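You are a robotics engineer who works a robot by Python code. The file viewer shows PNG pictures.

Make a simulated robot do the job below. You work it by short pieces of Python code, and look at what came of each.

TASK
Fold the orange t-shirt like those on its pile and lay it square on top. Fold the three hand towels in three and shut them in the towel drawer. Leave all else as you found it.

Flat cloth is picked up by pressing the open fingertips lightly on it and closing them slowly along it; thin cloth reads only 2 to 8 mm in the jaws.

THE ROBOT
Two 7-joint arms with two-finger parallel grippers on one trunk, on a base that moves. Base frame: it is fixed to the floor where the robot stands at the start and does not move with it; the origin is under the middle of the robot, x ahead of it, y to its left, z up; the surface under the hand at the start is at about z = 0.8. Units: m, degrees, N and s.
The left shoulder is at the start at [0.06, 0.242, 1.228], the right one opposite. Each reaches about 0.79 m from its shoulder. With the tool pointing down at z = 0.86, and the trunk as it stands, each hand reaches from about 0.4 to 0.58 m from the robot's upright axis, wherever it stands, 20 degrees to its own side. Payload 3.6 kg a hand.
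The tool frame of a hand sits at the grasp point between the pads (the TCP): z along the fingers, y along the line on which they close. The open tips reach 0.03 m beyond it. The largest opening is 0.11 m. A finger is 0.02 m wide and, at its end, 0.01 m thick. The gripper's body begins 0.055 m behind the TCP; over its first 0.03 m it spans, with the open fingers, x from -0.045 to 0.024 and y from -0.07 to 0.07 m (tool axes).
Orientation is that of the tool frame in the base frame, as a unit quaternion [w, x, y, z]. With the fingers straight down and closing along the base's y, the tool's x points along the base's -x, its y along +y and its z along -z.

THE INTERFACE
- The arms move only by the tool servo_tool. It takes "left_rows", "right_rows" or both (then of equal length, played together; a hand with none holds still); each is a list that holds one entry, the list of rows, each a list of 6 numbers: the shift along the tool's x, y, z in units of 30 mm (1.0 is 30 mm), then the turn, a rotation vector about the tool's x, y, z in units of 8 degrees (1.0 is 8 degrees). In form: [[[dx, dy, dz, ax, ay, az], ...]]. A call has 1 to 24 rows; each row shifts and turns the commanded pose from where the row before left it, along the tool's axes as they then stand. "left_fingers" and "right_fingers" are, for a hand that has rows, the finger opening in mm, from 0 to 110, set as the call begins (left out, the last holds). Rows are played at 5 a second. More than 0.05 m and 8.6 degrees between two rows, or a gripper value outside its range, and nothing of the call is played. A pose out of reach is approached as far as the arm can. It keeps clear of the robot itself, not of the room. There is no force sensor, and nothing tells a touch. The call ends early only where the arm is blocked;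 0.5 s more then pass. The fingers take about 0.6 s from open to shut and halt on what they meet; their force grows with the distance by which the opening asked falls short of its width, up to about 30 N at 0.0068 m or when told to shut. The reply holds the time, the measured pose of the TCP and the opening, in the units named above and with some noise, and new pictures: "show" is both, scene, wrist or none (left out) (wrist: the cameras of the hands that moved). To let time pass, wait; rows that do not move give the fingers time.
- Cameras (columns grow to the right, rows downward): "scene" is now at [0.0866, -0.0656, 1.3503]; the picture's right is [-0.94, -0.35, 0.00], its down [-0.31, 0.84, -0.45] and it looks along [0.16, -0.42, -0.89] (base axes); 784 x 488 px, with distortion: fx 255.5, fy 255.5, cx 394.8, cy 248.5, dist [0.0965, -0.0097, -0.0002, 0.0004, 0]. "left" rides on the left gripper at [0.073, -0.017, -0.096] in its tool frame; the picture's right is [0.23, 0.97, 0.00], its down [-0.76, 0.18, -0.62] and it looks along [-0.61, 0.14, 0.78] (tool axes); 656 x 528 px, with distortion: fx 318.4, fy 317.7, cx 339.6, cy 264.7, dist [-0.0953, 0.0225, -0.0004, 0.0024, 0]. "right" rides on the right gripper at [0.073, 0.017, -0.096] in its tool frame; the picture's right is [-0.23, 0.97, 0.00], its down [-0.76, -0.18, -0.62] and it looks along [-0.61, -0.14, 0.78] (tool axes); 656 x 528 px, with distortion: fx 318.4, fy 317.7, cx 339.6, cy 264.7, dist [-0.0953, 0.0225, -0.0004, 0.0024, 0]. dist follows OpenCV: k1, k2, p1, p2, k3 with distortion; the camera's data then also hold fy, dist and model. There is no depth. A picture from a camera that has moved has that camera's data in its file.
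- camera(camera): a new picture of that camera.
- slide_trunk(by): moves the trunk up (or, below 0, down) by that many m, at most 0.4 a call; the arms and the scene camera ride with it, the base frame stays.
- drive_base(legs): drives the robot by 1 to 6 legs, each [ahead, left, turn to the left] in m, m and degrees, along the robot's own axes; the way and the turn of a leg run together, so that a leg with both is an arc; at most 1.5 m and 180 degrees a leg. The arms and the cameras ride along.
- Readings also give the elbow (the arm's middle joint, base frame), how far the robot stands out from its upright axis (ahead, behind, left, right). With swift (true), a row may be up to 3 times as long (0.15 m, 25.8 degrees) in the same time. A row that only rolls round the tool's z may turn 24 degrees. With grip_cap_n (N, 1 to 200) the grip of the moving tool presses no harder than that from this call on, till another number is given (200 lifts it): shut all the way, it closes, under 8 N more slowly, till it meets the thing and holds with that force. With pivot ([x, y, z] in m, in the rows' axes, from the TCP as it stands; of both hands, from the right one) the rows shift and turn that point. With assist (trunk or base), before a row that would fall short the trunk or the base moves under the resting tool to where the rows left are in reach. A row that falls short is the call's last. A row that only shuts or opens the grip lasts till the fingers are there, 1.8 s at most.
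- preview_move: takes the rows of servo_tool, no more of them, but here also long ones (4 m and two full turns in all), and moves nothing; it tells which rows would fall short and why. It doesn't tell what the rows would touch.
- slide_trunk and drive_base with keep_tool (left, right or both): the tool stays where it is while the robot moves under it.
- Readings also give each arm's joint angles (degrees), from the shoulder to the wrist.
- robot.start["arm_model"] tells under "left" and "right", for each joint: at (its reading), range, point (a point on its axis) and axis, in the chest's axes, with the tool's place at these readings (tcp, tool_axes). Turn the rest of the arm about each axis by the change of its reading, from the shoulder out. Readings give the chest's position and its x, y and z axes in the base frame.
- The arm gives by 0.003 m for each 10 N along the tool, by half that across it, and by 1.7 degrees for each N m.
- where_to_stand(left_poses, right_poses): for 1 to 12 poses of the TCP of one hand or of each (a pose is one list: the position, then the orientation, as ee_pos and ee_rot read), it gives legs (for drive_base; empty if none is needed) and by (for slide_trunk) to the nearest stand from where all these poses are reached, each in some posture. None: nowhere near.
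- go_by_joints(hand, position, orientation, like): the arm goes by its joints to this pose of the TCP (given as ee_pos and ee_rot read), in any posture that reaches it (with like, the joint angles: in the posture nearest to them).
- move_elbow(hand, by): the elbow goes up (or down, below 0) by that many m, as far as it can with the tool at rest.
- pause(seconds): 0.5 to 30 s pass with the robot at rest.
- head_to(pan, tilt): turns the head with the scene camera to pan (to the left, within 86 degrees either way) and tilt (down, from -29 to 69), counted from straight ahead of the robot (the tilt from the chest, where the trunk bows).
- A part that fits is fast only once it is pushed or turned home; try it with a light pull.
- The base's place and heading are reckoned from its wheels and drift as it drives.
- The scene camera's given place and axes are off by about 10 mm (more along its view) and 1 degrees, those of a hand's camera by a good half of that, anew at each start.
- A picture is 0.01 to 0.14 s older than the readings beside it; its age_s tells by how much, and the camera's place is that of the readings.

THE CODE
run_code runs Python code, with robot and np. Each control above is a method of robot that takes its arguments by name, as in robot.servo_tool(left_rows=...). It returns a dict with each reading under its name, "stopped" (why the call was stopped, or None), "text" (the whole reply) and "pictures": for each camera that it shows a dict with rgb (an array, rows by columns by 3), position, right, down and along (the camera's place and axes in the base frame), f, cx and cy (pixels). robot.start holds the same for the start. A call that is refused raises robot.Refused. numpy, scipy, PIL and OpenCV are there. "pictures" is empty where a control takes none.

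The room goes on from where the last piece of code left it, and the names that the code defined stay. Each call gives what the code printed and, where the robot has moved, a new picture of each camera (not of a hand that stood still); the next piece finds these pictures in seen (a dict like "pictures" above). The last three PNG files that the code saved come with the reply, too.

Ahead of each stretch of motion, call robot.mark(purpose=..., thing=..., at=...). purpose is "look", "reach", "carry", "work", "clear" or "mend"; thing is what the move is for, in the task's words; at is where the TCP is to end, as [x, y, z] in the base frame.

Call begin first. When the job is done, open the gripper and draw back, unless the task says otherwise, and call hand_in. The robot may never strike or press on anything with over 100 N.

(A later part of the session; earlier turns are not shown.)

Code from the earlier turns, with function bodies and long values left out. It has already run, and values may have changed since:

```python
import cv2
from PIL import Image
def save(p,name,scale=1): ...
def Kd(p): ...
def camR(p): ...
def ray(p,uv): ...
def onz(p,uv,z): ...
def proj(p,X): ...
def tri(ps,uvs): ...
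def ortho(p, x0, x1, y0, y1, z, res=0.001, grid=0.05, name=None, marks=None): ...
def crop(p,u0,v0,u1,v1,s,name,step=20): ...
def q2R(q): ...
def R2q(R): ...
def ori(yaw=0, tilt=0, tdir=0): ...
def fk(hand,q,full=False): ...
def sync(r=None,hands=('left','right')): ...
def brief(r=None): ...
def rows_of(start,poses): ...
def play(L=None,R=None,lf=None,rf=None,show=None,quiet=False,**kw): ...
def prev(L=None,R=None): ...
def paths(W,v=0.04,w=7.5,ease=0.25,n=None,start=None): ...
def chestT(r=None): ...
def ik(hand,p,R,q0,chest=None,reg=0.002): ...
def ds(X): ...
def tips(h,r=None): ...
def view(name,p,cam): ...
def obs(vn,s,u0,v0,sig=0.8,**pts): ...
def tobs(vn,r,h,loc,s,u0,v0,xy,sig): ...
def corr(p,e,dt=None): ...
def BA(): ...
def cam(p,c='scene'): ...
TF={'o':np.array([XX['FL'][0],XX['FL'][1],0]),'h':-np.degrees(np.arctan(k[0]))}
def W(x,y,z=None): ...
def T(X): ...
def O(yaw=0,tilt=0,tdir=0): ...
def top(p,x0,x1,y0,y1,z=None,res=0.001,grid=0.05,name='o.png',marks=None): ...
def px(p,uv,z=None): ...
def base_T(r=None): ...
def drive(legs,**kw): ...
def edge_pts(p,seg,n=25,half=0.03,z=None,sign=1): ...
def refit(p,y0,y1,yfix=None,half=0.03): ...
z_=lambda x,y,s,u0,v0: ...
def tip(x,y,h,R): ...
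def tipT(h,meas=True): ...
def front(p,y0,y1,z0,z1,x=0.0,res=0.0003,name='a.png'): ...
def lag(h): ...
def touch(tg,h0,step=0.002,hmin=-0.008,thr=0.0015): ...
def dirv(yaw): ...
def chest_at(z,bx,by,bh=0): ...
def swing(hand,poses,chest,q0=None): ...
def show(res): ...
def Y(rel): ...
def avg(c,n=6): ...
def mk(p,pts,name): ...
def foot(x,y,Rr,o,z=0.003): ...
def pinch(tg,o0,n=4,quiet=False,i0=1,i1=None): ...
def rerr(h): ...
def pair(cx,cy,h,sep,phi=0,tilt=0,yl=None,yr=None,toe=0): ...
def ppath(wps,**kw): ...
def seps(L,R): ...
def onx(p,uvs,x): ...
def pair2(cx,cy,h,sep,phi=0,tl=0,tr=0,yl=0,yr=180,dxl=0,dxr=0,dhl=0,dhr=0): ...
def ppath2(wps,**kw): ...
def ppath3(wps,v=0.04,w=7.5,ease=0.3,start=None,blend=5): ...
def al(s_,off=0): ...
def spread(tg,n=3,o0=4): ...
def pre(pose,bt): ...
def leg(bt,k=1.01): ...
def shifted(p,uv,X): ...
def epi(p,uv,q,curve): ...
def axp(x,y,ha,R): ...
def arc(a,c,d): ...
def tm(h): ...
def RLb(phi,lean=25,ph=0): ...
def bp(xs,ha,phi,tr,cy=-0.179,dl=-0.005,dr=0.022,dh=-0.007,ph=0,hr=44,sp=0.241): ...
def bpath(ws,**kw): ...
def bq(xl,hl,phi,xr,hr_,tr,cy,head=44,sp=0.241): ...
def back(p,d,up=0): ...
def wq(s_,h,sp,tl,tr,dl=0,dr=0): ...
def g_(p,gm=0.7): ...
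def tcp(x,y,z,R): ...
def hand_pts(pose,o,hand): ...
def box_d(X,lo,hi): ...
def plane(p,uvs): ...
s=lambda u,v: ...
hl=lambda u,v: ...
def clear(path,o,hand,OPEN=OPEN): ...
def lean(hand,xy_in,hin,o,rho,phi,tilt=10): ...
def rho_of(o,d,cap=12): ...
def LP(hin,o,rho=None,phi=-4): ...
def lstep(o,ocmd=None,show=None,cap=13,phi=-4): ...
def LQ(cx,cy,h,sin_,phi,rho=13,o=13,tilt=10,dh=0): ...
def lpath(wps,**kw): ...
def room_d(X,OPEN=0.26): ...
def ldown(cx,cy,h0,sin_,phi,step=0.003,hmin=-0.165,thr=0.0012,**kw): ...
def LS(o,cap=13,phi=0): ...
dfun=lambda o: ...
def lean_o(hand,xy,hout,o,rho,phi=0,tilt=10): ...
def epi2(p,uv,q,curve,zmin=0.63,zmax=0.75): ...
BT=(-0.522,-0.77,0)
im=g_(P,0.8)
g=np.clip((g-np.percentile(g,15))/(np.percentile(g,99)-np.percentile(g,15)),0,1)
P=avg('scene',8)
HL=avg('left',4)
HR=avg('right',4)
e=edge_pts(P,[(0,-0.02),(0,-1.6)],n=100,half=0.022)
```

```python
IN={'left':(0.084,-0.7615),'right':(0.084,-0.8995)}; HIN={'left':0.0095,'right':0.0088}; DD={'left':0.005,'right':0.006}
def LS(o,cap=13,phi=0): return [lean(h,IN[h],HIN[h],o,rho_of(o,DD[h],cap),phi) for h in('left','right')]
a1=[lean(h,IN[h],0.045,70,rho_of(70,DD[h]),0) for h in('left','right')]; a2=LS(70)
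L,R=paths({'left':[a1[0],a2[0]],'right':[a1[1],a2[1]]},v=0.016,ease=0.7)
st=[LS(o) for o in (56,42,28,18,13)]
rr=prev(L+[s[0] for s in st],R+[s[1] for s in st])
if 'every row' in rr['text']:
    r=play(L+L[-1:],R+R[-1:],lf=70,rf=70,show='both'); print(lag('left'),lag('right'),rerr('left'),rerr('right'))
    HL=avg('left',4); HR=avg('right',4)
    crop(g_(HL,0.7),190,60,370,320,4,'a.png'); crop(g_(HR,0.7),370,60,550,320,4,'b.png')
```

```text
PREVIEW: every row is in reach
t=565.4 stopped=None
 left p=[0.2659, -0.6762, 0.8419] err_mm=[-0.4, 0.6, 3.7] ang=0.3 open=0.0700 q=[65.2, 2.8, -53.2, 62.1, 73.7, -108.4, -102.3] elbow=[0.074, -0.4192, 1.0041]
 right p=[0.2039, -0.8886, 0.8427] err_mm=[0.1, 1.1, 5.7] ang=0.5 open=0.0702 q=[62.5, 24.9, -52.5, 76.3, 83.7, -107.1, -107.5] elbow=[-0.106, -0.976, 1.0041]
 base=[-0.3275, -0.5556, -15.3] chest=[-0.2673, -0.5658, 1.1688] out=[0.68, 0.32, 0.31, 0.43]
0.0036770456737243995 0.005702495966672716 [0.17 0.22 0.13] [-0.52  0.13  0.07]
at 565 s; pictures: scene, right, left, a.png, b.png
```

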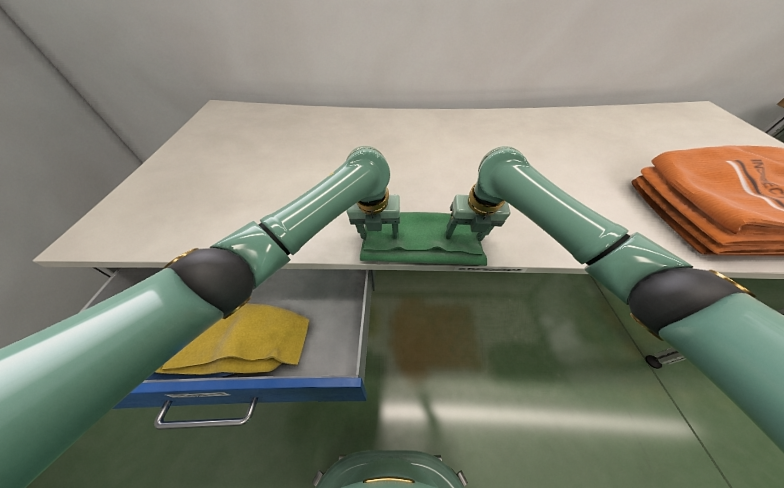

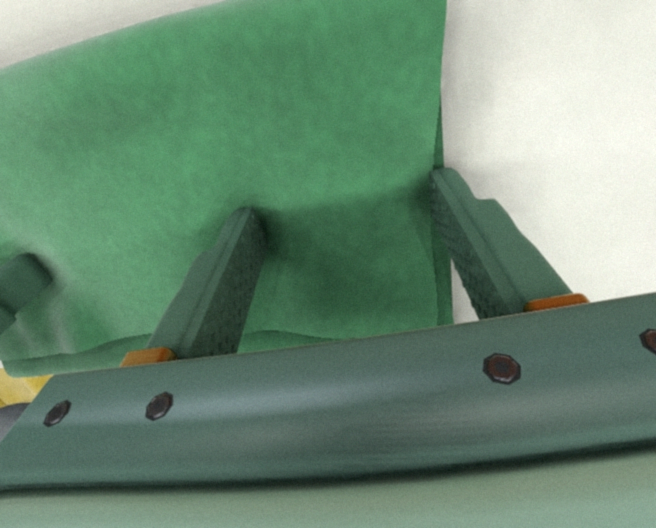

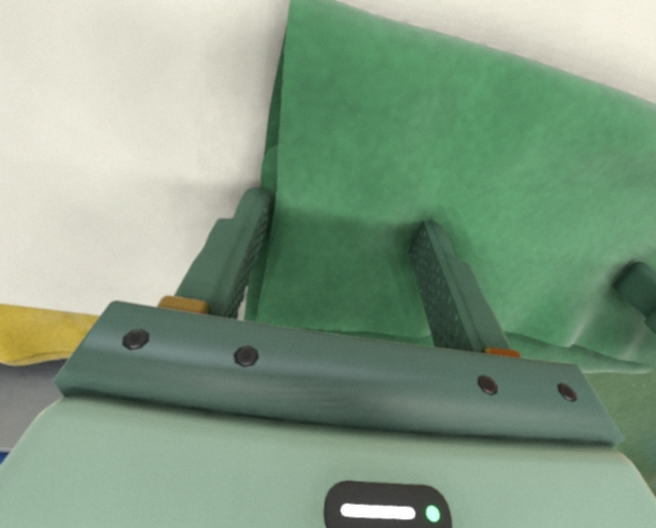

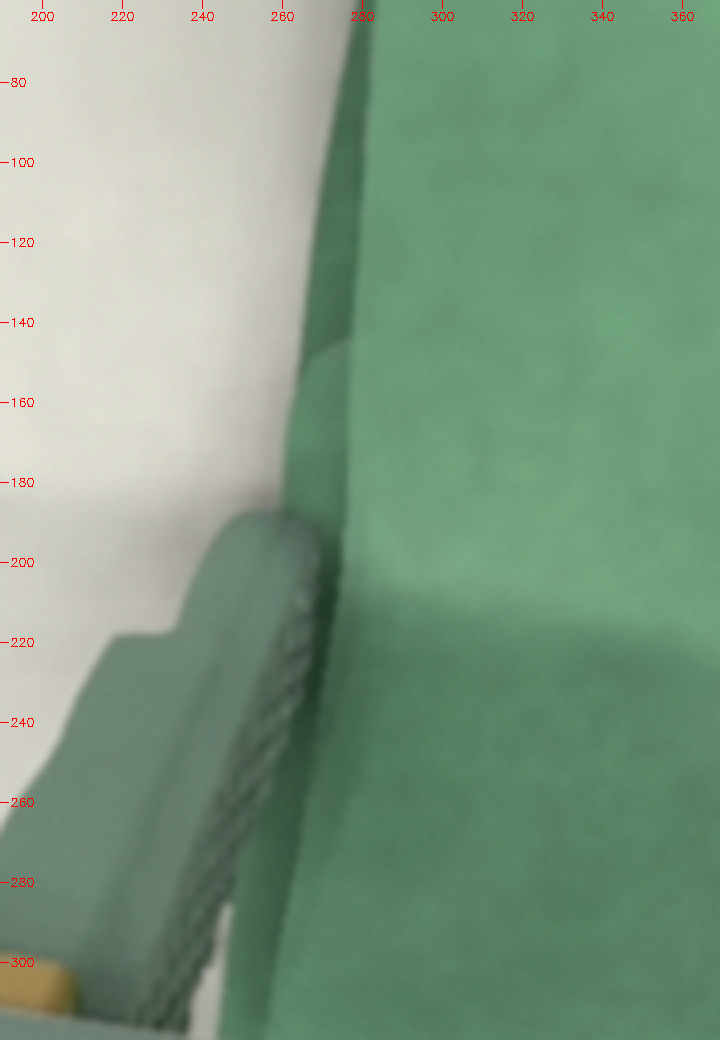

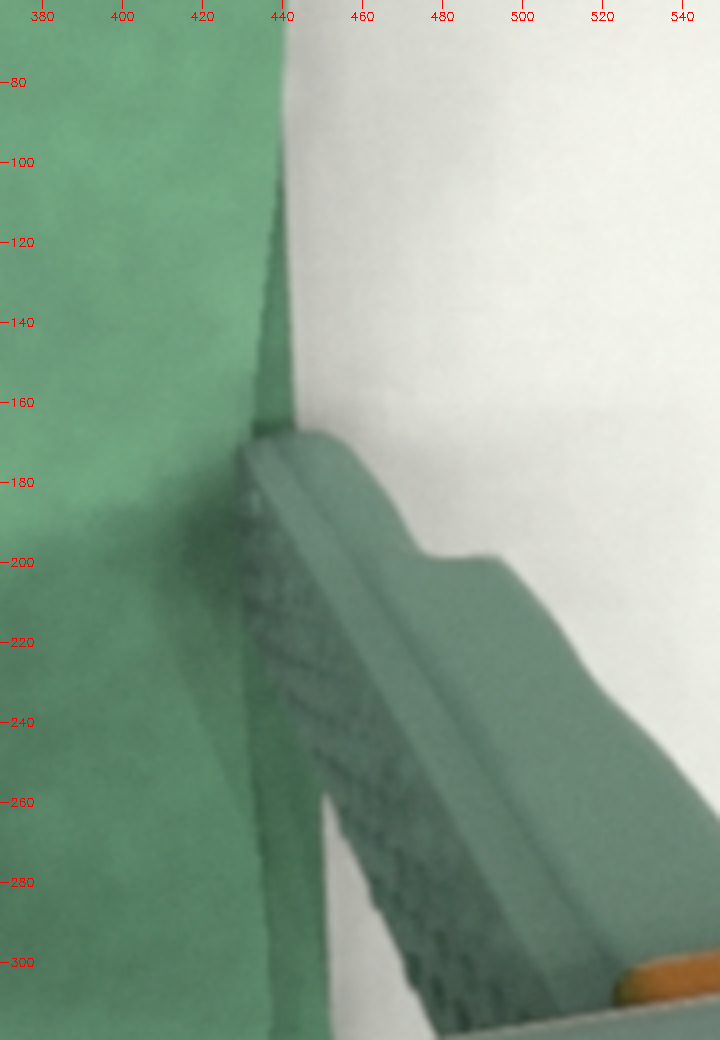

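```python
robot.mark(purpose='carry',thing='green hand towel',at=[float(v) for v in W(-0.128,-0.59,0.69)])
DD={'left':0.0055,'right':0.0042}
lstep(57); r=lstep(43,show='both')
```

```text
566.2 57 0.0564 0.0561 lag 0.0038 0.0042 [-0.04 -0.04 -0.05] [-0.39  0.5  -0.26]
567.0 43 0.0416 0.0418 lag 0.0038 0.0044 [ 0.23  0.38 -0.13] [-0.33  0.33 -0.2 ]
at 567 s; pictures: scene, right, left
```

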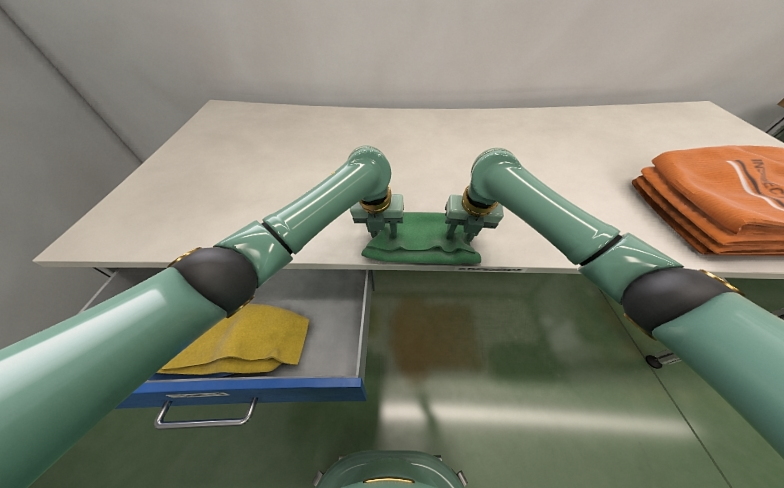

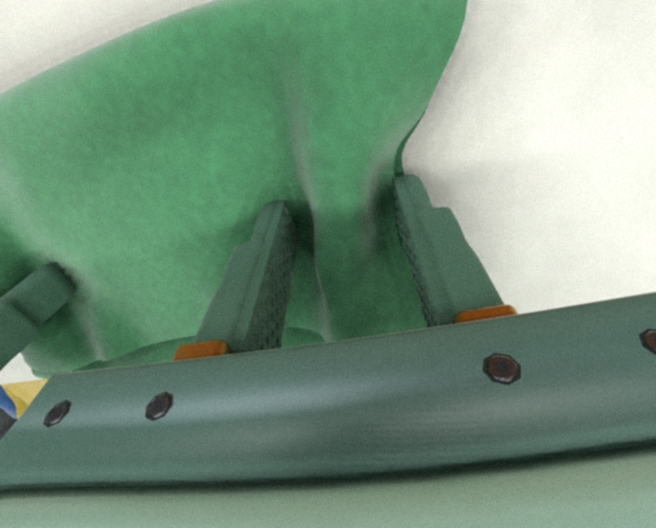

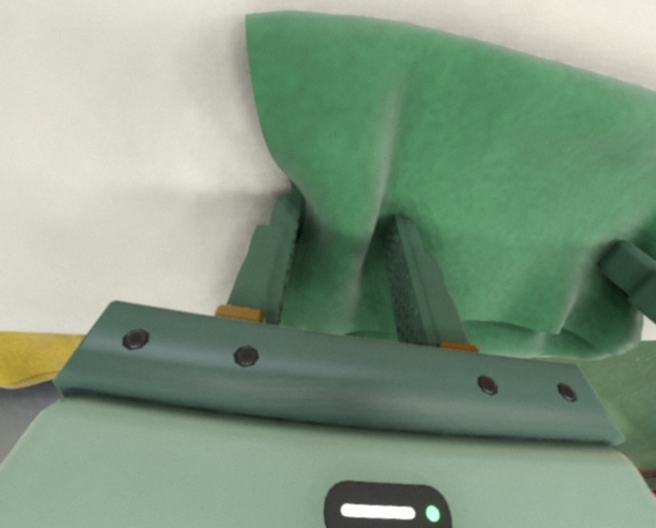

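```python
lstep(30); lstep(19); r=lstep(13,ocmd=0,show='both')
```

```text
567.8 30 0.03 0.0295 lag 0.0038 0.0049 [-0.   -0.03 -0.21] [-0.03  0.48 -0.18]
568.6 19 0.0201 0.0198 lag 0.0041 0.0052 [ 0.16  0.38 -0.09] [ 0.14  0.5  -0.25]
569.6 13 0.0125 0.0145 lag 0.0045 0.0051 [-0.05  0.11 -0.14] [-0.2   0.43 -0.2 ]
at 570 s; pictures: scene, right, left
```

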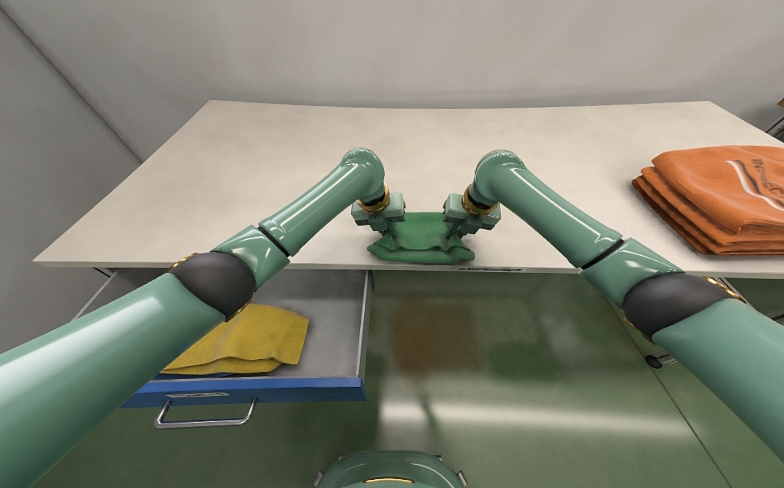

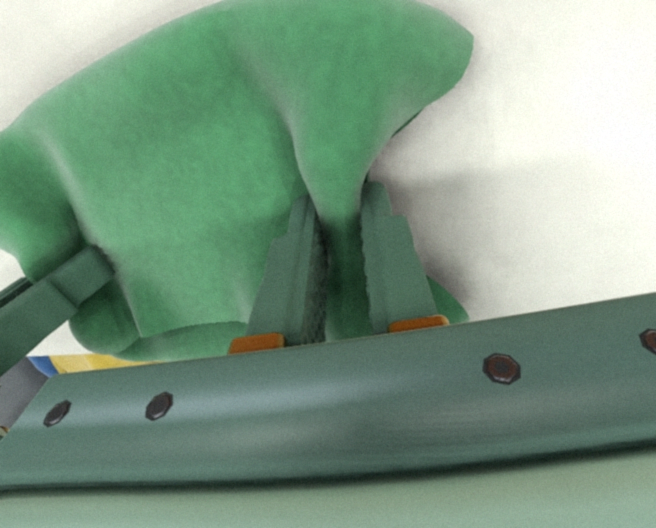

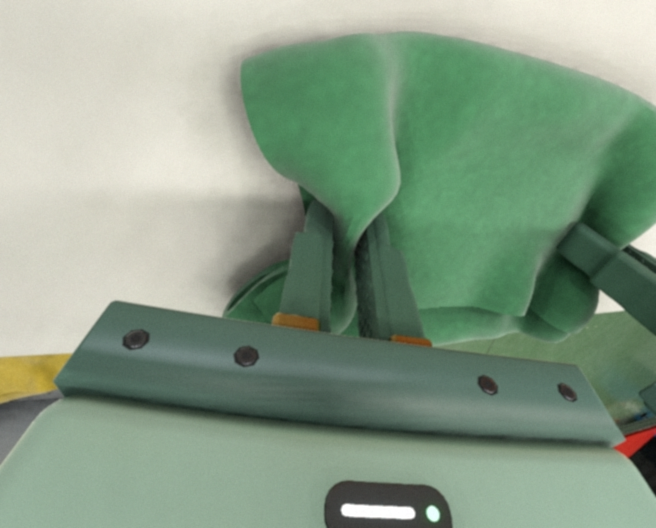

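```python
SI=0.138; RHO=12
L,R=lpath([(0.081,-0.8305,0.05,SI,0,RHO),(0.05,-0.825,0.09,SI,0,RHO),(-0.04,-0.805,0.092,SI,0.5,RHO),(-0.118,-0.785,0.07,SI,1,RHO)],v=0.026,ease=0.6)
print(len(L)); rr=prev(L,R)
if 'every row' in rr['text']:
    r=play(L,R,quiet=True); print(r['left_opening'],r['right_opening'])
    if min(r['left_opening'],r['right_opening'])>0.011 and not r['stopped']:
        r=drive(leg((-0.524,-0.50,0)))
        P=avg('scene',6); save(P,'s.png',1.5)
```

```text
16
PREVIEW: every row is in reach
0.0118 0.0141
t=575.4 stopped=None
 left p=[0.1519, -0.3532, 0.8985] err_mm=[0.0, 0.0, 0.0] ang=0.0 open=0.0118 q=[53.8, 26.2, -58.8, 124.9, 96.3, -128.5, -55.7] elbow=[0.1361, -0.039, 0.968]
 right p=[0.1034, -0.519, 0.898] err_mm=[0.0, 0.0, 0.0] ang=0.0 open=0.0141 q=[57.1, 38.4, -61.2, 129.0, 95.5, -116.8, -63.7] elbow=[-0.097, -0.7759, 1.001]
 base=[-0.2492, -0.2993, -16.5] chest=[-0.1899, -0.3153, 1.1685] out=[0.48, 0.32, 0.42, 0.49]
base in table frame [-0.5222 -0.5028 -0.1297]
at 575 s; pictures: scene, right, left, s.png
```

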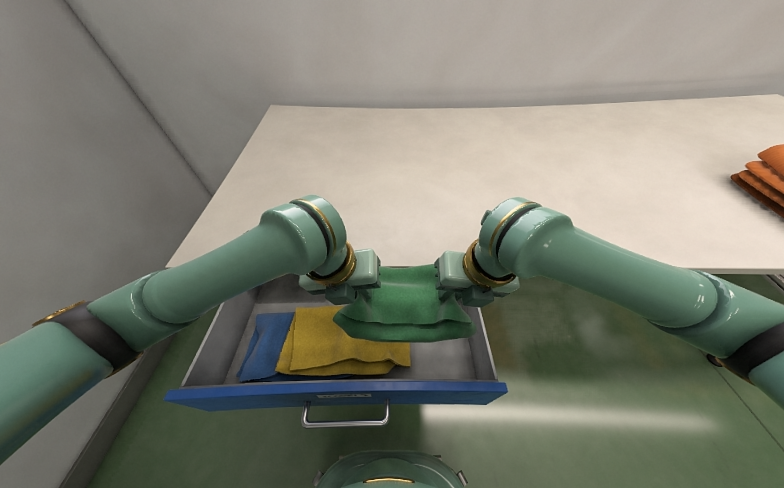

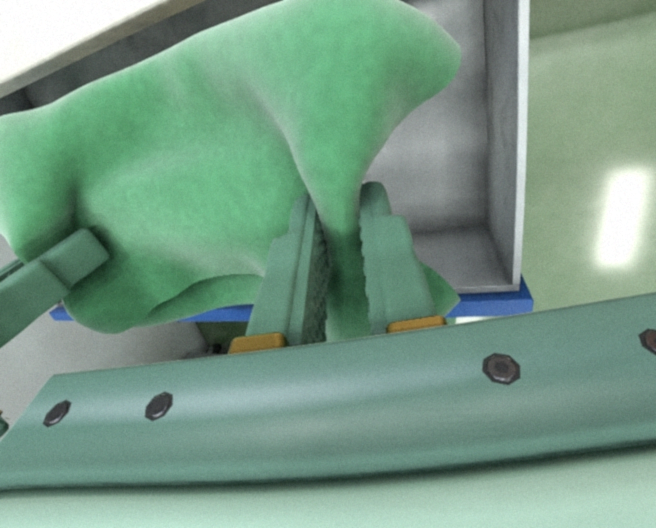

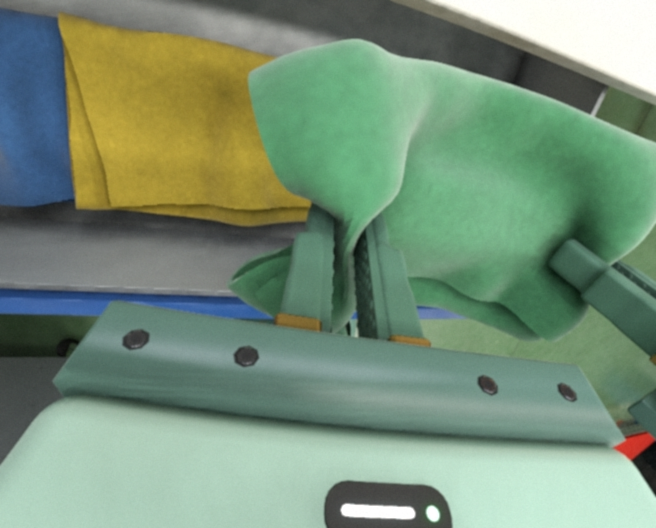

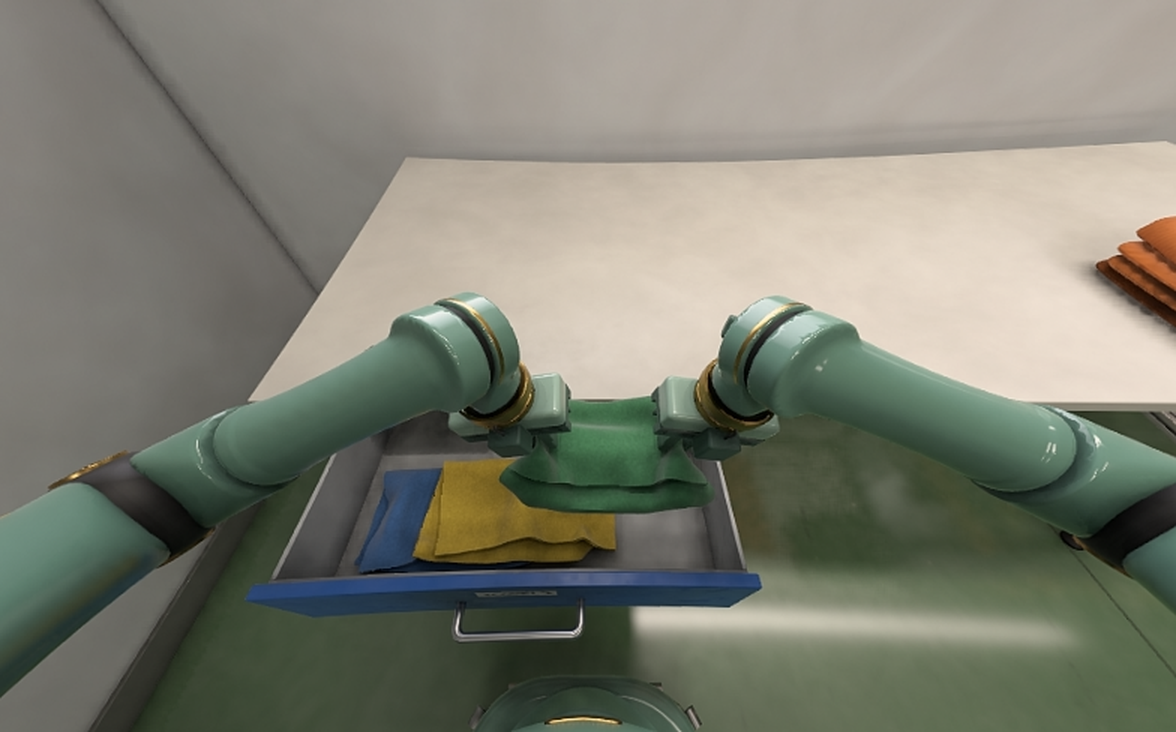

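```python
crop(P,150,372,210,417,12,'a.png',5); crop(P,465,365,525,410,12,'b.png',5)
print(px(P,[(164,400),(507,392)],0.768))
```

```text
[[-0.2574 -0.1141  0.768 ]
 [-0.2546 -0.7135  0.768 ]]
at 575 s; pictures: a.png, b.png
```

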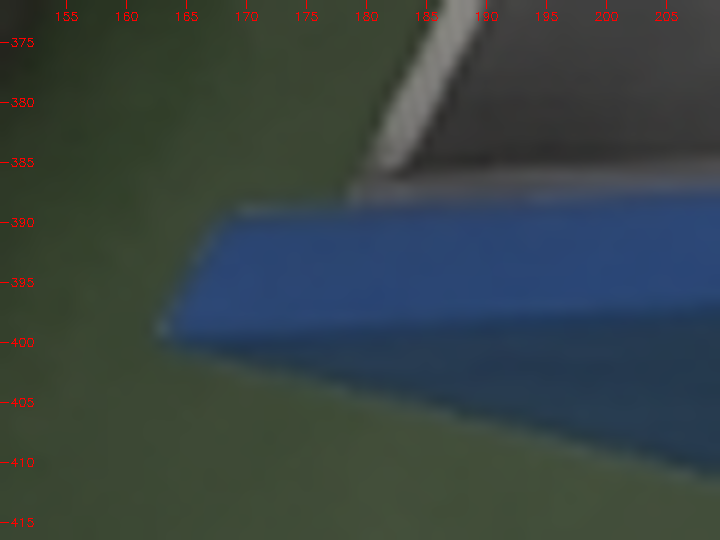

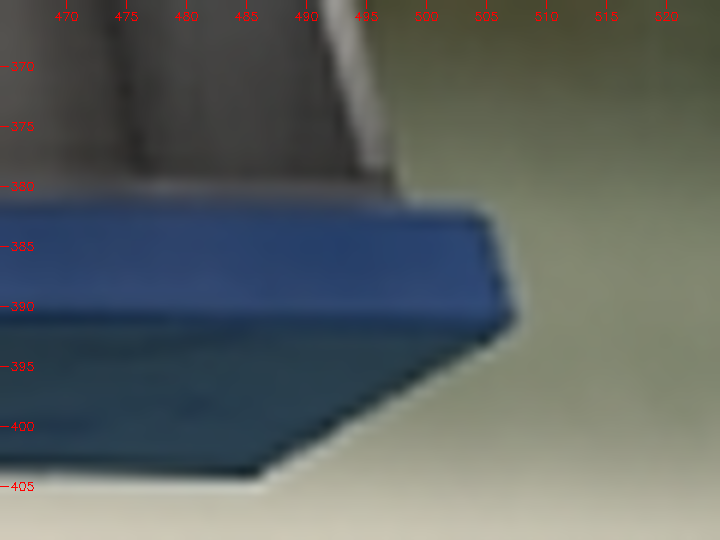

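```python
def anchor(P,uvs,z,tgt):
    a=px(P,uvs,z)[:,:2]; b=np.array(tgt); da=a[1]-a[0]; db=b[1]-b[0]
    ang=np.degrees(np.arctan2(da[1],da[0])-np.arctan2(db[1],db[0])); pm=W(*a.mean(0),0)
    TF['h']+=ang; TF['o']=TF['o']+(pm-W(*b.mean(0),0)); print('was',a.tolist(),'turn %.2f'%ang,'base',np.round(base_T(),4))
anchor(P,[(162.5,399.8),(507.6,391.6)],0.768,[(-0.2533,-0.1145),(-0.2533,-0.7175)])
print('right wall inner top',px(P,[(494.5,378)],0.757),'yellow right edge',px(P,[(410,364),(409,345)],0.648),tipT('left'),tipT('right'))
CX=-0.125
def GP(yl,hl,yr,hr,rl=12,rr_=12): return lean('left',(CX,yl),hl,13,rl,0),lean('right',(CX,yr),hr,13,rr_,0)
q=[GP(-0.447,0.02,-0.585,0.015,12,10),GP(-0.452,-0.055,-0.587,-0.075,10,6),GP(-0.458,-0.074,-0.587,-0.122,8,6),GP(-0.459,-0.078,-0.581,-0.141,8,10)]
L,R=paths({'left':[a[0] for a in q],'right':[a[1] for a in q]},v=0.022,ease=0.7)
print(len(L)); rr=prev(L,R); clear(L,0.013,'left'); clear(R,0.013,'right')
```

```text
was [[-0.257, -0.1116], [-0.254, -0.7148]] turn 0.28 base [-0.5205 -0.5043 -0.4147]
right wall inner top [[-0.2296 -0.7042  0.757 ]] yellow right edge [[-0.1784 -0.5511  0.648 ]
 [-0.1348 -0.5507  0.648 ]] [-0.115  -0.4512  0.0679] [-0.1155 -0.6116  0.0674]
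16
PREVIEW: every row is in reach
left {'table': (np.float64(0.061), 15), 'front': (np.float64(0.049), 15), 'sideL': (np.float64(0.231), 9), 'sideR': (np.float64(0.203), 15), 'bar': (np.float64(0.136), 15)}
right {'table': (np.float64(0.041), 13), 'front': (np.float64(0.04), 13), 'sideL': (np.float64(0.405), 15), 'sideR': (np.float64(0.017), 15), 'bar': (np.float64(0.12), 15)}
at 575 s; pictures: scene
```

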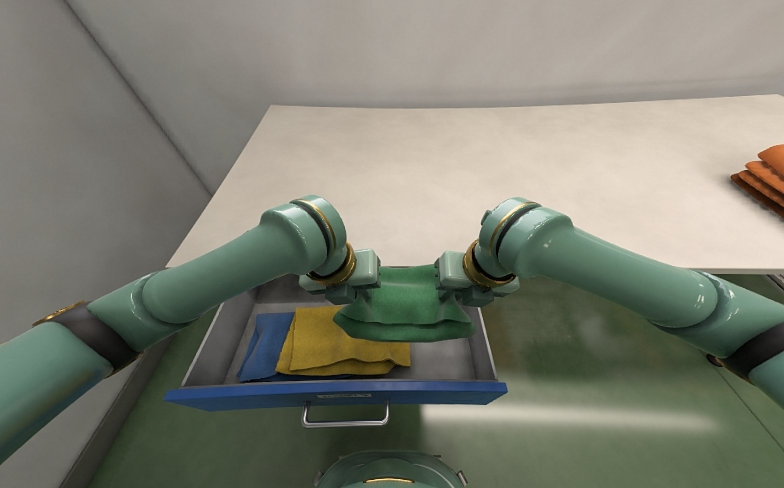

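```python
robot.mark(purpose='carry',thing='green hand towel',at=[float(v) for v in q[-1][1][0]])
r=play(L+L[-1:],R+R[-1:],show='both'); print(r['left_opening'],r['right_opening'],lag('left'),lag('right'))
P=avg('scene',5); crop(g_(P,0.7),280,280,500,400,5,'a.png',10)
```

```text
t=579.0 stopped=None
 left p=[0.143, -0.3483, 0.7514] err_mm=[0.4, 0.7, 0.0] ang=0.3 open=0.0118 q=[36.1, 24.1, -62.0, 110.8, 64.1, -108.3, -78.5] elbow=[0.065, -0.03, 0.907]
 right p=[0.0993, -0.497, 0.6884] err_mm=[-0.7, -0.1, 0.6] ang=0.3 open=0.0140 q=[37.2, 30.3, -69.9, 103.1, 55.8, -85.7, -88.5] elbow=[-0.1441, -0.7201, 0.919]
 base=[-0.2493, -0.2997, -16.5] chest=[-0.1901, -0.3148, 1.1682] out=[0.47, 0.32, 0.41, 0.44]
0.0118 0.014 7.2987346575459355e-06 0.0005650829547115821
at 579 s; pictures: scene, right, left, a.png
```

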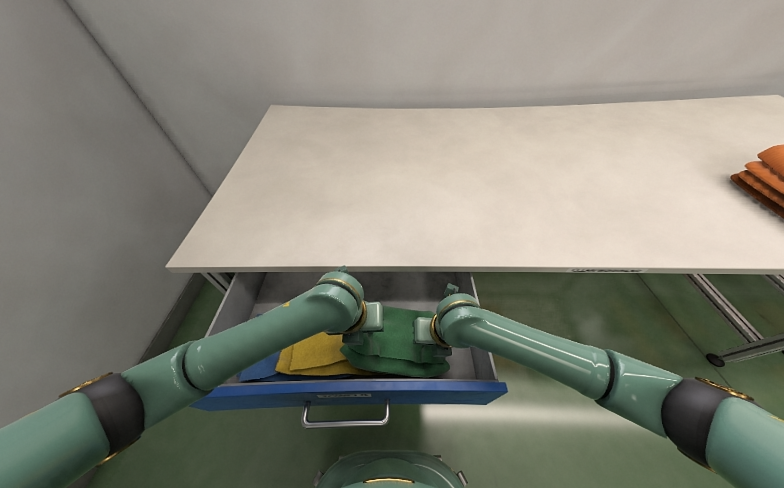

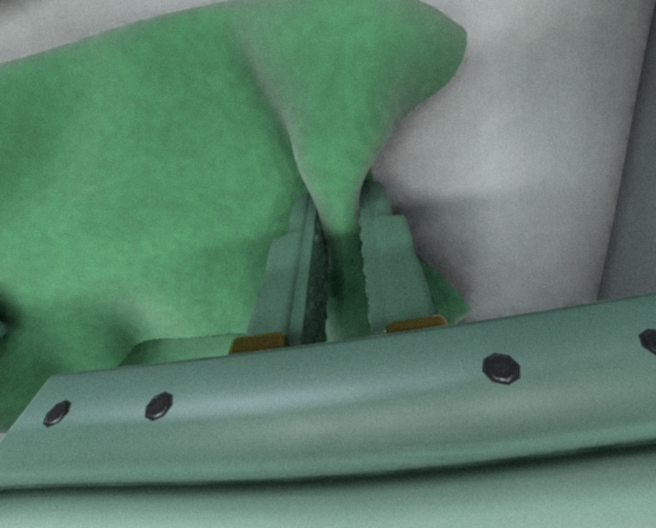

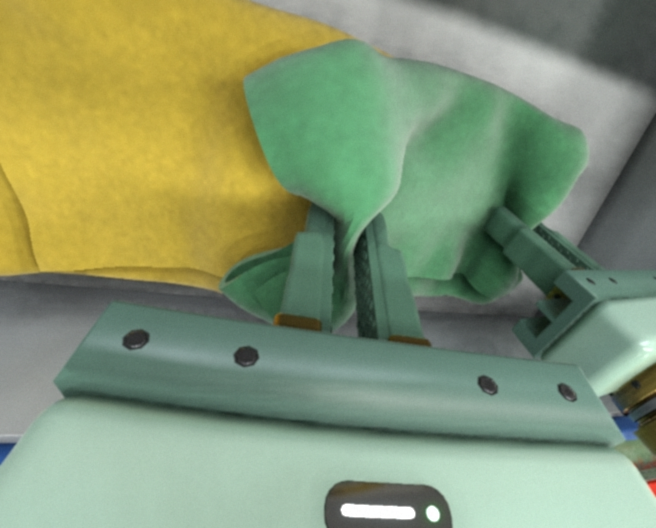

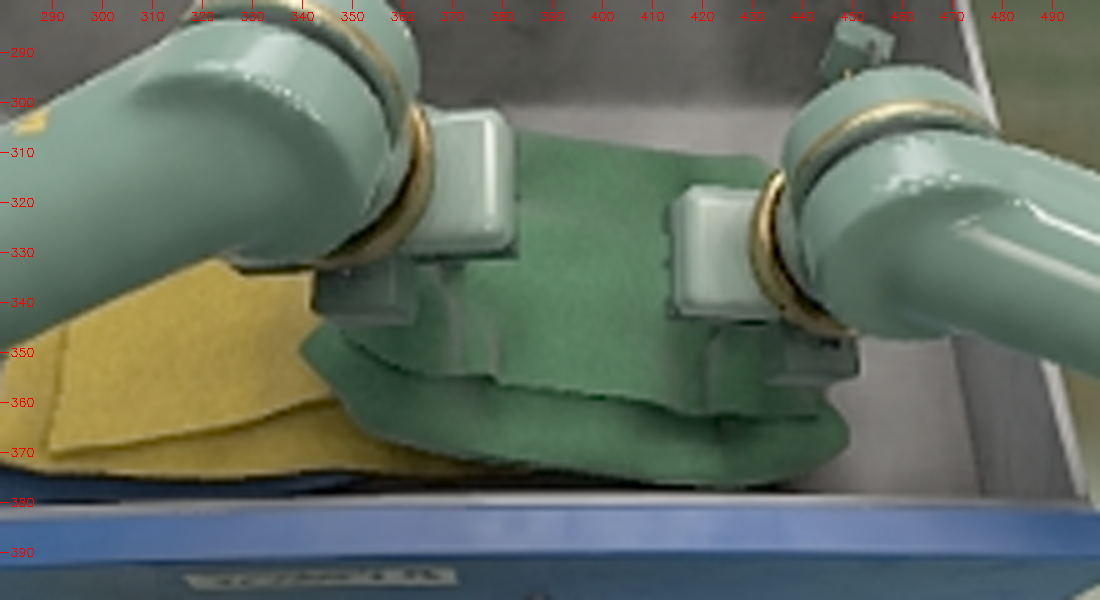

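```python
robot.mark(purpose='work',thing='green hand towel (lay its right end flat)',at=[float(v) for v in lean('left',(CX,-0.397),-0.082,13,8,0)[0]])
seq=[(28,14,-0.444),(44,17,-0.422),(60,19,-0.397)]
LL=[lean('left',(CX,y),-0.08,13,8,0) for o,rho,y in seq]; RR_=[lean_o('right',(CX,-0.604),-0.150,o,rho) for o,rho,y in seq]
rr=prev(LL,RR_); clear(RR_,0.06,'right')
if 'every row' in rr['text']:
    for (o,rho,y),a,b in zip(seq,LL,RR_):
        L,R=paths({'left':[a],'right':[b]},n=2,ease=0)
        r=play(L,R,rf=o,quiet=True,show='both'); print(r['left_opening'],r['right_opening'],lag('left'),lag('right'))
    P=avg('scene',5); crop(g_(P,0.7),280,280,500,400,5,'a.png',10)
```

```text
PREVIEW: every row is in reach
right {'table': (np.float64(0.041), 1), 'front': (np.float64(0.04), 2), 'sideL': (np.float64(0.397), 2), 'sideR': (np.float64(0.016), 0), 'bar': (np.float64(0.12), 0)}
0.0118 0.0281 7.2987346575459355e-06 0.00020035958840058932
0.0118 0.0441 7.2987346575459355e-06 0.00011619205837143376
0.0118 0.0602 -9.270126534244305e-05 0.00023401210131224204
at 583 s; pictures: scene, right, left, a.png
```

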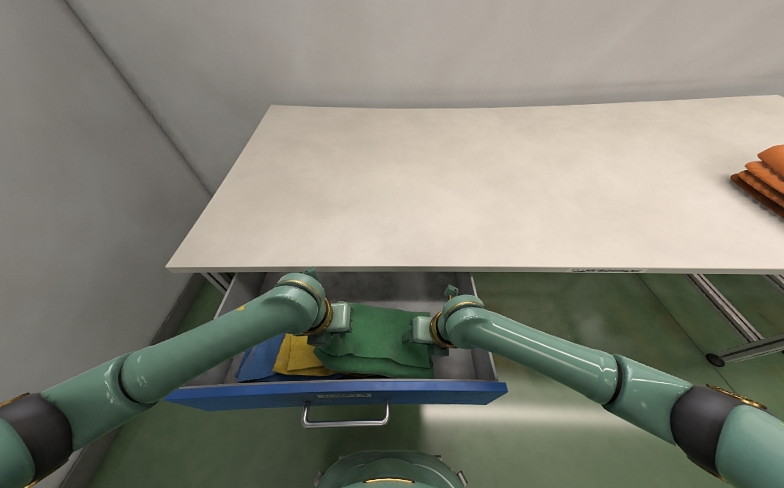

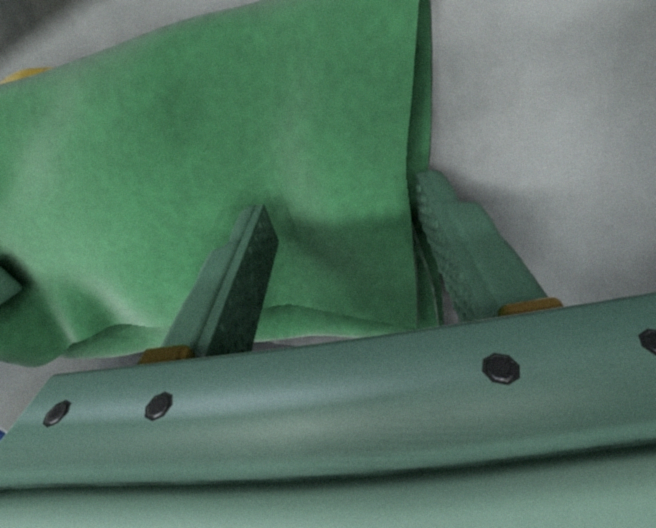

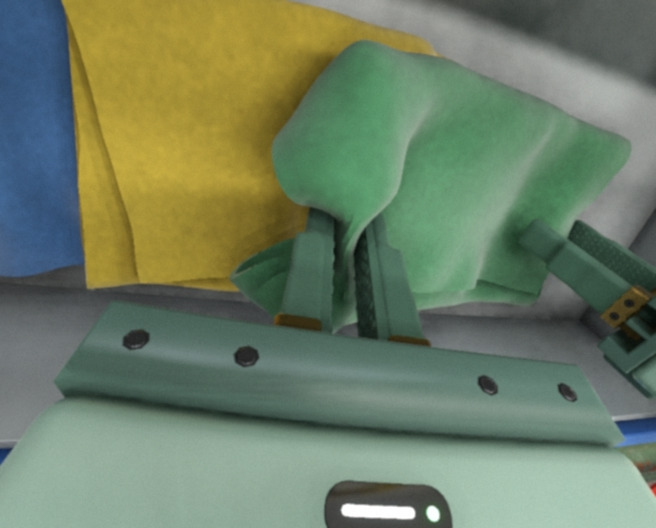

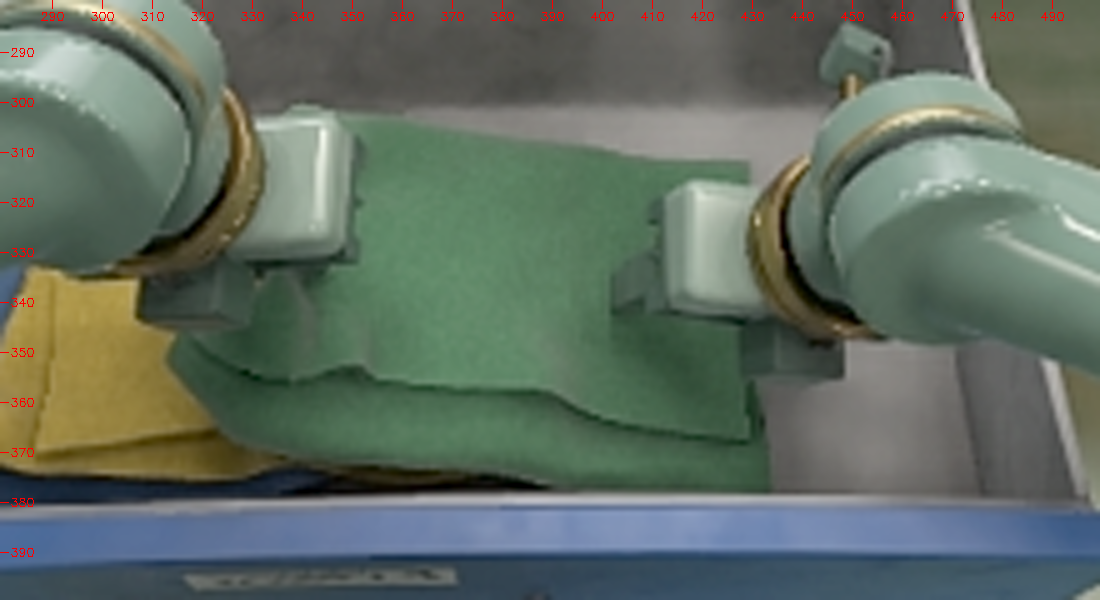

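```python
robot.mark(purpose='carry',thing='green hand towel',at=[float(v) for v in lean('left',(CX,-0.384),-0.108,13,6,0)[0]])
Rv10=O(180,10,0)
r=play([lean('left',(CX,-0.399),-0.062,13,5,0)],[lean_o('right',(CX,-0.606),-0.128,60,15)],quiet=True)
L,R=paths({'left':[lean('left',(CX,-0.385),-0.052,13,2,0),lean('left',(CX,-0.371),-0.062,13,0,0),lean('left',(CX,-0.374),-0.090,13,2,0),lean('left',(CX,-0.385),-0.108,13,6,0)],
           'right':[lean_o('right',(CX,-0.595),-0.108,30,8),tip(CX,-0.572,-0.105,Rv10),tip(CX,-0.562,-0.108,Rv10),tip(CX,-0.56,-0.115,Rv10)]},v=0.012,w=4,ease=0.4)
print(len(L)); rr=prev(L,R)
if 'every row' in rr['text']:
    r=play(L,R,rf=0,show='both'); print(r['left_opening'],lag('left'),lag('right'))
    P=avg('scene',5); crop(g_(P,0.7),280,280,500,400,5,'a.png',10)
    HR=avg('right',4); print(px(HR,[(400,100),(400,200)],0.652))
```

```text
11
PREVIEW: every row is in reach
t=586.0 stopped=None
 left p=[0.1628, -0.2771, 0.722] err_mm=[-0.0, 1.7, 0.1] ang=0.3 open=0.0115 q=[31.8, 34.6, -59.5, 111.8, 60.7, -99.0, -87.9] elbow=[0.0539, 0.0281, 0.92]
 right p=[0.1093, -0.4596, 0.7161] err_mm=[-1.0, 1.4, -0.2] ang=0.1 open=0.0000 q=[42.9, 20.4, -74.3, 101.9, 62.4, -107.7, -73.3] elbow=[-0.0982, -0.6809, 0.9181]
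 base=[-0.2493, -0.2997, -16.5] chest=[-0.1901, -0.3148, 1.1683] out=[0.46, 0.32, 0.47, 0.39]
0.0115 8.320935793648676e-05 -0.00018071436703559485
[[-0.0893 -0.5915  0.652 ]
 [-0.1358 -0.5856  0.652 ]]
at 586 s; pictures: scene, right, left, a.png
```

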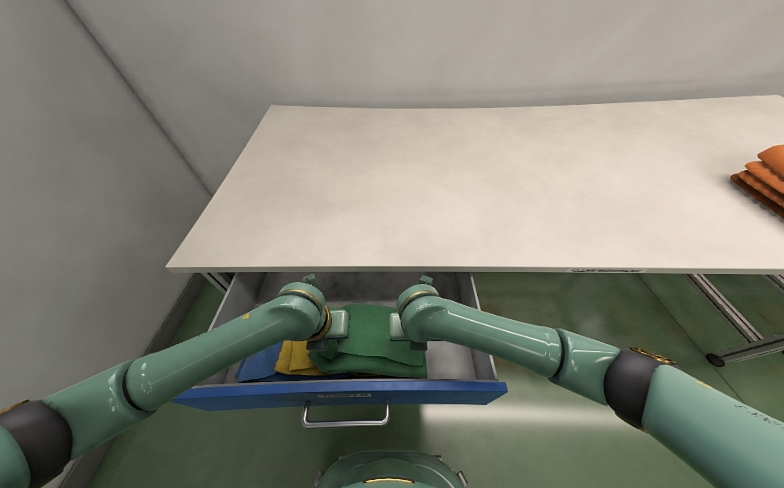

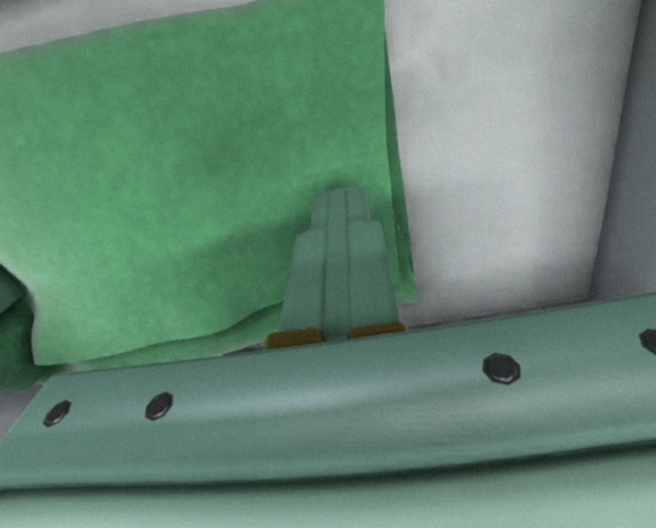

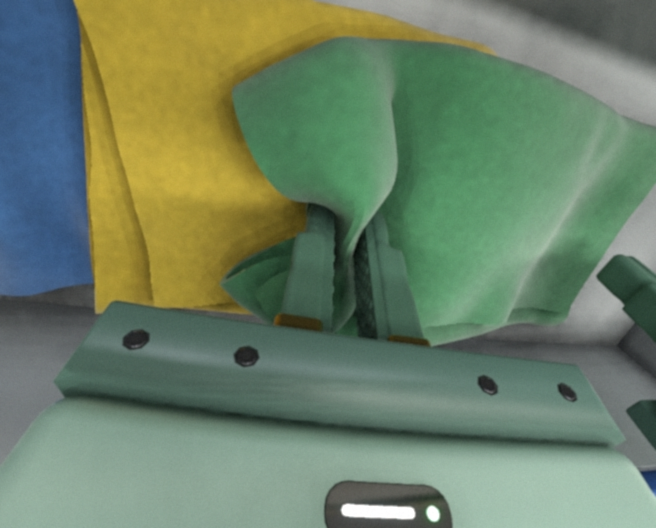

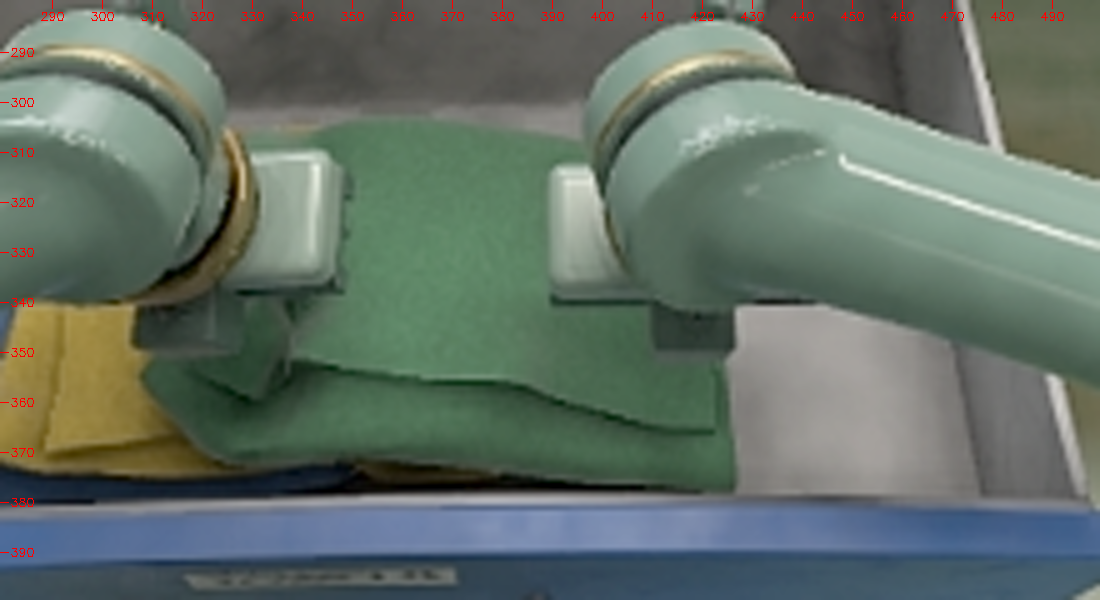

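```python
robot.mark(purpose='clear',thing='green hand towel',at=[float(v) for v in lean('left',(CX,-0.392),-0.06,36,3,0)[0]])
r=play([lean('left',(CX,-0.387),-0.114,13,6,0)]*2,[tip(CX,-0.565,-0.132,Rv10),tip(CX,-0.566,-0.1465,Rv10)],quiet=True); print(lag('left'),lag('right'))
r=play([lean('left',(CX,-0.398),-0.113,36,5,0)],None,lf=36,quiet=True); print(r['left_opening'],lag('right'))
L,_=paths({'left':[lean('left',(CX,-0.398),-0.06,36,3,0)]},v=0.02,ease=0.4)
r=play(L,None,show='both'); print(lag('right'))
```

```text
0.0009832093579364987 0.000919285632964395
0.0363 0.000819285632964406
t=588.7 stopped=None
 left p=[0.162, -0.2807, 0.77] err_mm=[-0.0, 1.0, -0.0] ang=0.4 open=0.0365 q=[36.3, 34.2, -59.5, 118.4, 70.0, -113.4, -77.7] elbow=[0.0722, 0.021, 0.9291]
 right p=[0.108, -0.466, 0.6856] err_mm=[-0.7, 0.7, 0.8] ang=0.1 open=0.0000 q=[41.5, 20.6, -75.7, 97.1, 57.5, -100.3, -77.7] elbow=[-0.1049, -0.6791, 0.913]
 base=[-0.2493, -0.2997, -16.5] chest=[-0.1901, -0.315, 1.1683] out=[0.47, 0.32, 0.47, 0.39]
0.000819285632964406
at 589 s; pictures: scene, right, left
```

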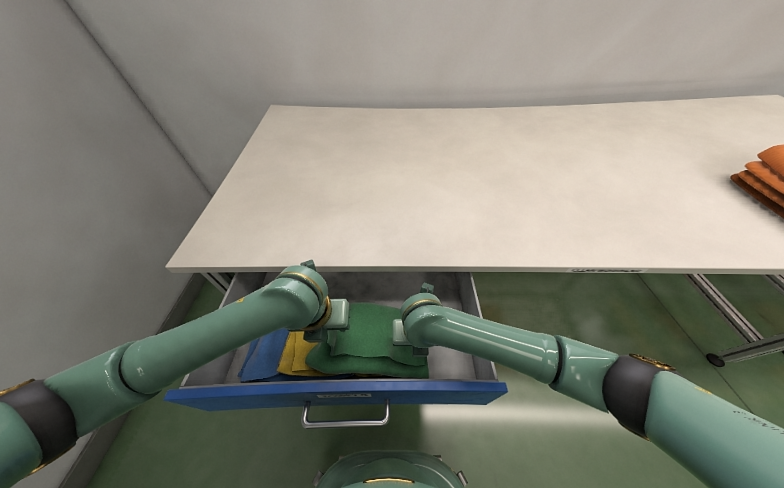

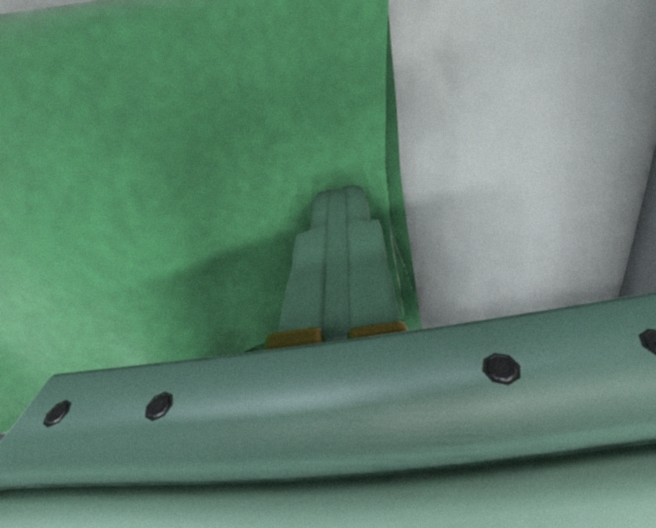

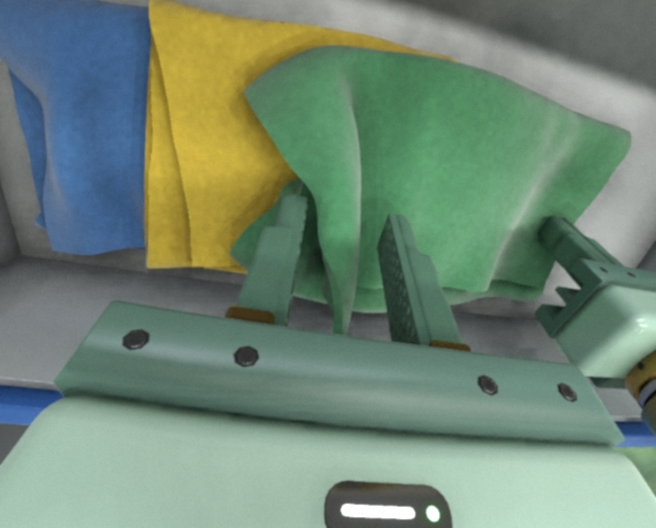

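```python
robot.mark(purpose='work',thing='green hand towel (draw it flat)',at=[float(v) for v in lean('right',(CX+0.005,-0.632),-0.148,0,-10,0)[0]])
_,R=paths({'right':[lean('right',(CX,-0.565),-0.1485,0,0,0),lean('right',(CX+0.005,-0.632),-0.148,0,-10,0)]},v=0.009,w=3,ease=0.3)
print(len(R)); rr=prev(None,R); clear(R,0.0,'right')
if 'every row' in rr['text']:
    r=play(None,R,show='both'); print(lag('right'))
    HL=avg('left',4); save(g_(HL,0.8),'b.png',1.4)
    P=avg('scene',5); crop(g_(P,0.7),280,280,500,400,5,'a.png',10)
```

```text
10
PREVIEW: every row is in reach
right {'table': (np.float64(0.036), 9), 'front': (np.float64(0.04), 0), 'sideL': (np.float64(0.364), 0), 'sideR': (np.float64(0.01), 9), 'bar': (np.float64(0.109), 0)}
t=591.1 stopped=None
 left p=[0.162, -0.2806, 0.7696] err_mm=[-0.0, 1.1, -0.4] ang=0.4 open=0.0365 q=[36.3, 34.2, -59.5, 118.3, 69.9, -113.3, -77.8] elbow=[0.0722, 0.021, 0.9291]
 right p=[0.0948, -0.5304, 0.6849] err_mm=[-0.4, 0.9, 1.2] ang=0.3 open=0.0000 q=[41.7, 25.8, -75.3, 98.9, 60.1, -109.0, -76.8] elbow=[-0.116, -0.704, 0.922]
 base=[-0.2493, -0.2997, -16.5] chest=[-0.1902, -0.3148, 1.1685] out=[0.47, 0.32, 0.47, 0.42]
0.0011998880232072517
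at 591 s; pictures: scene, right, b.png, a.png
```

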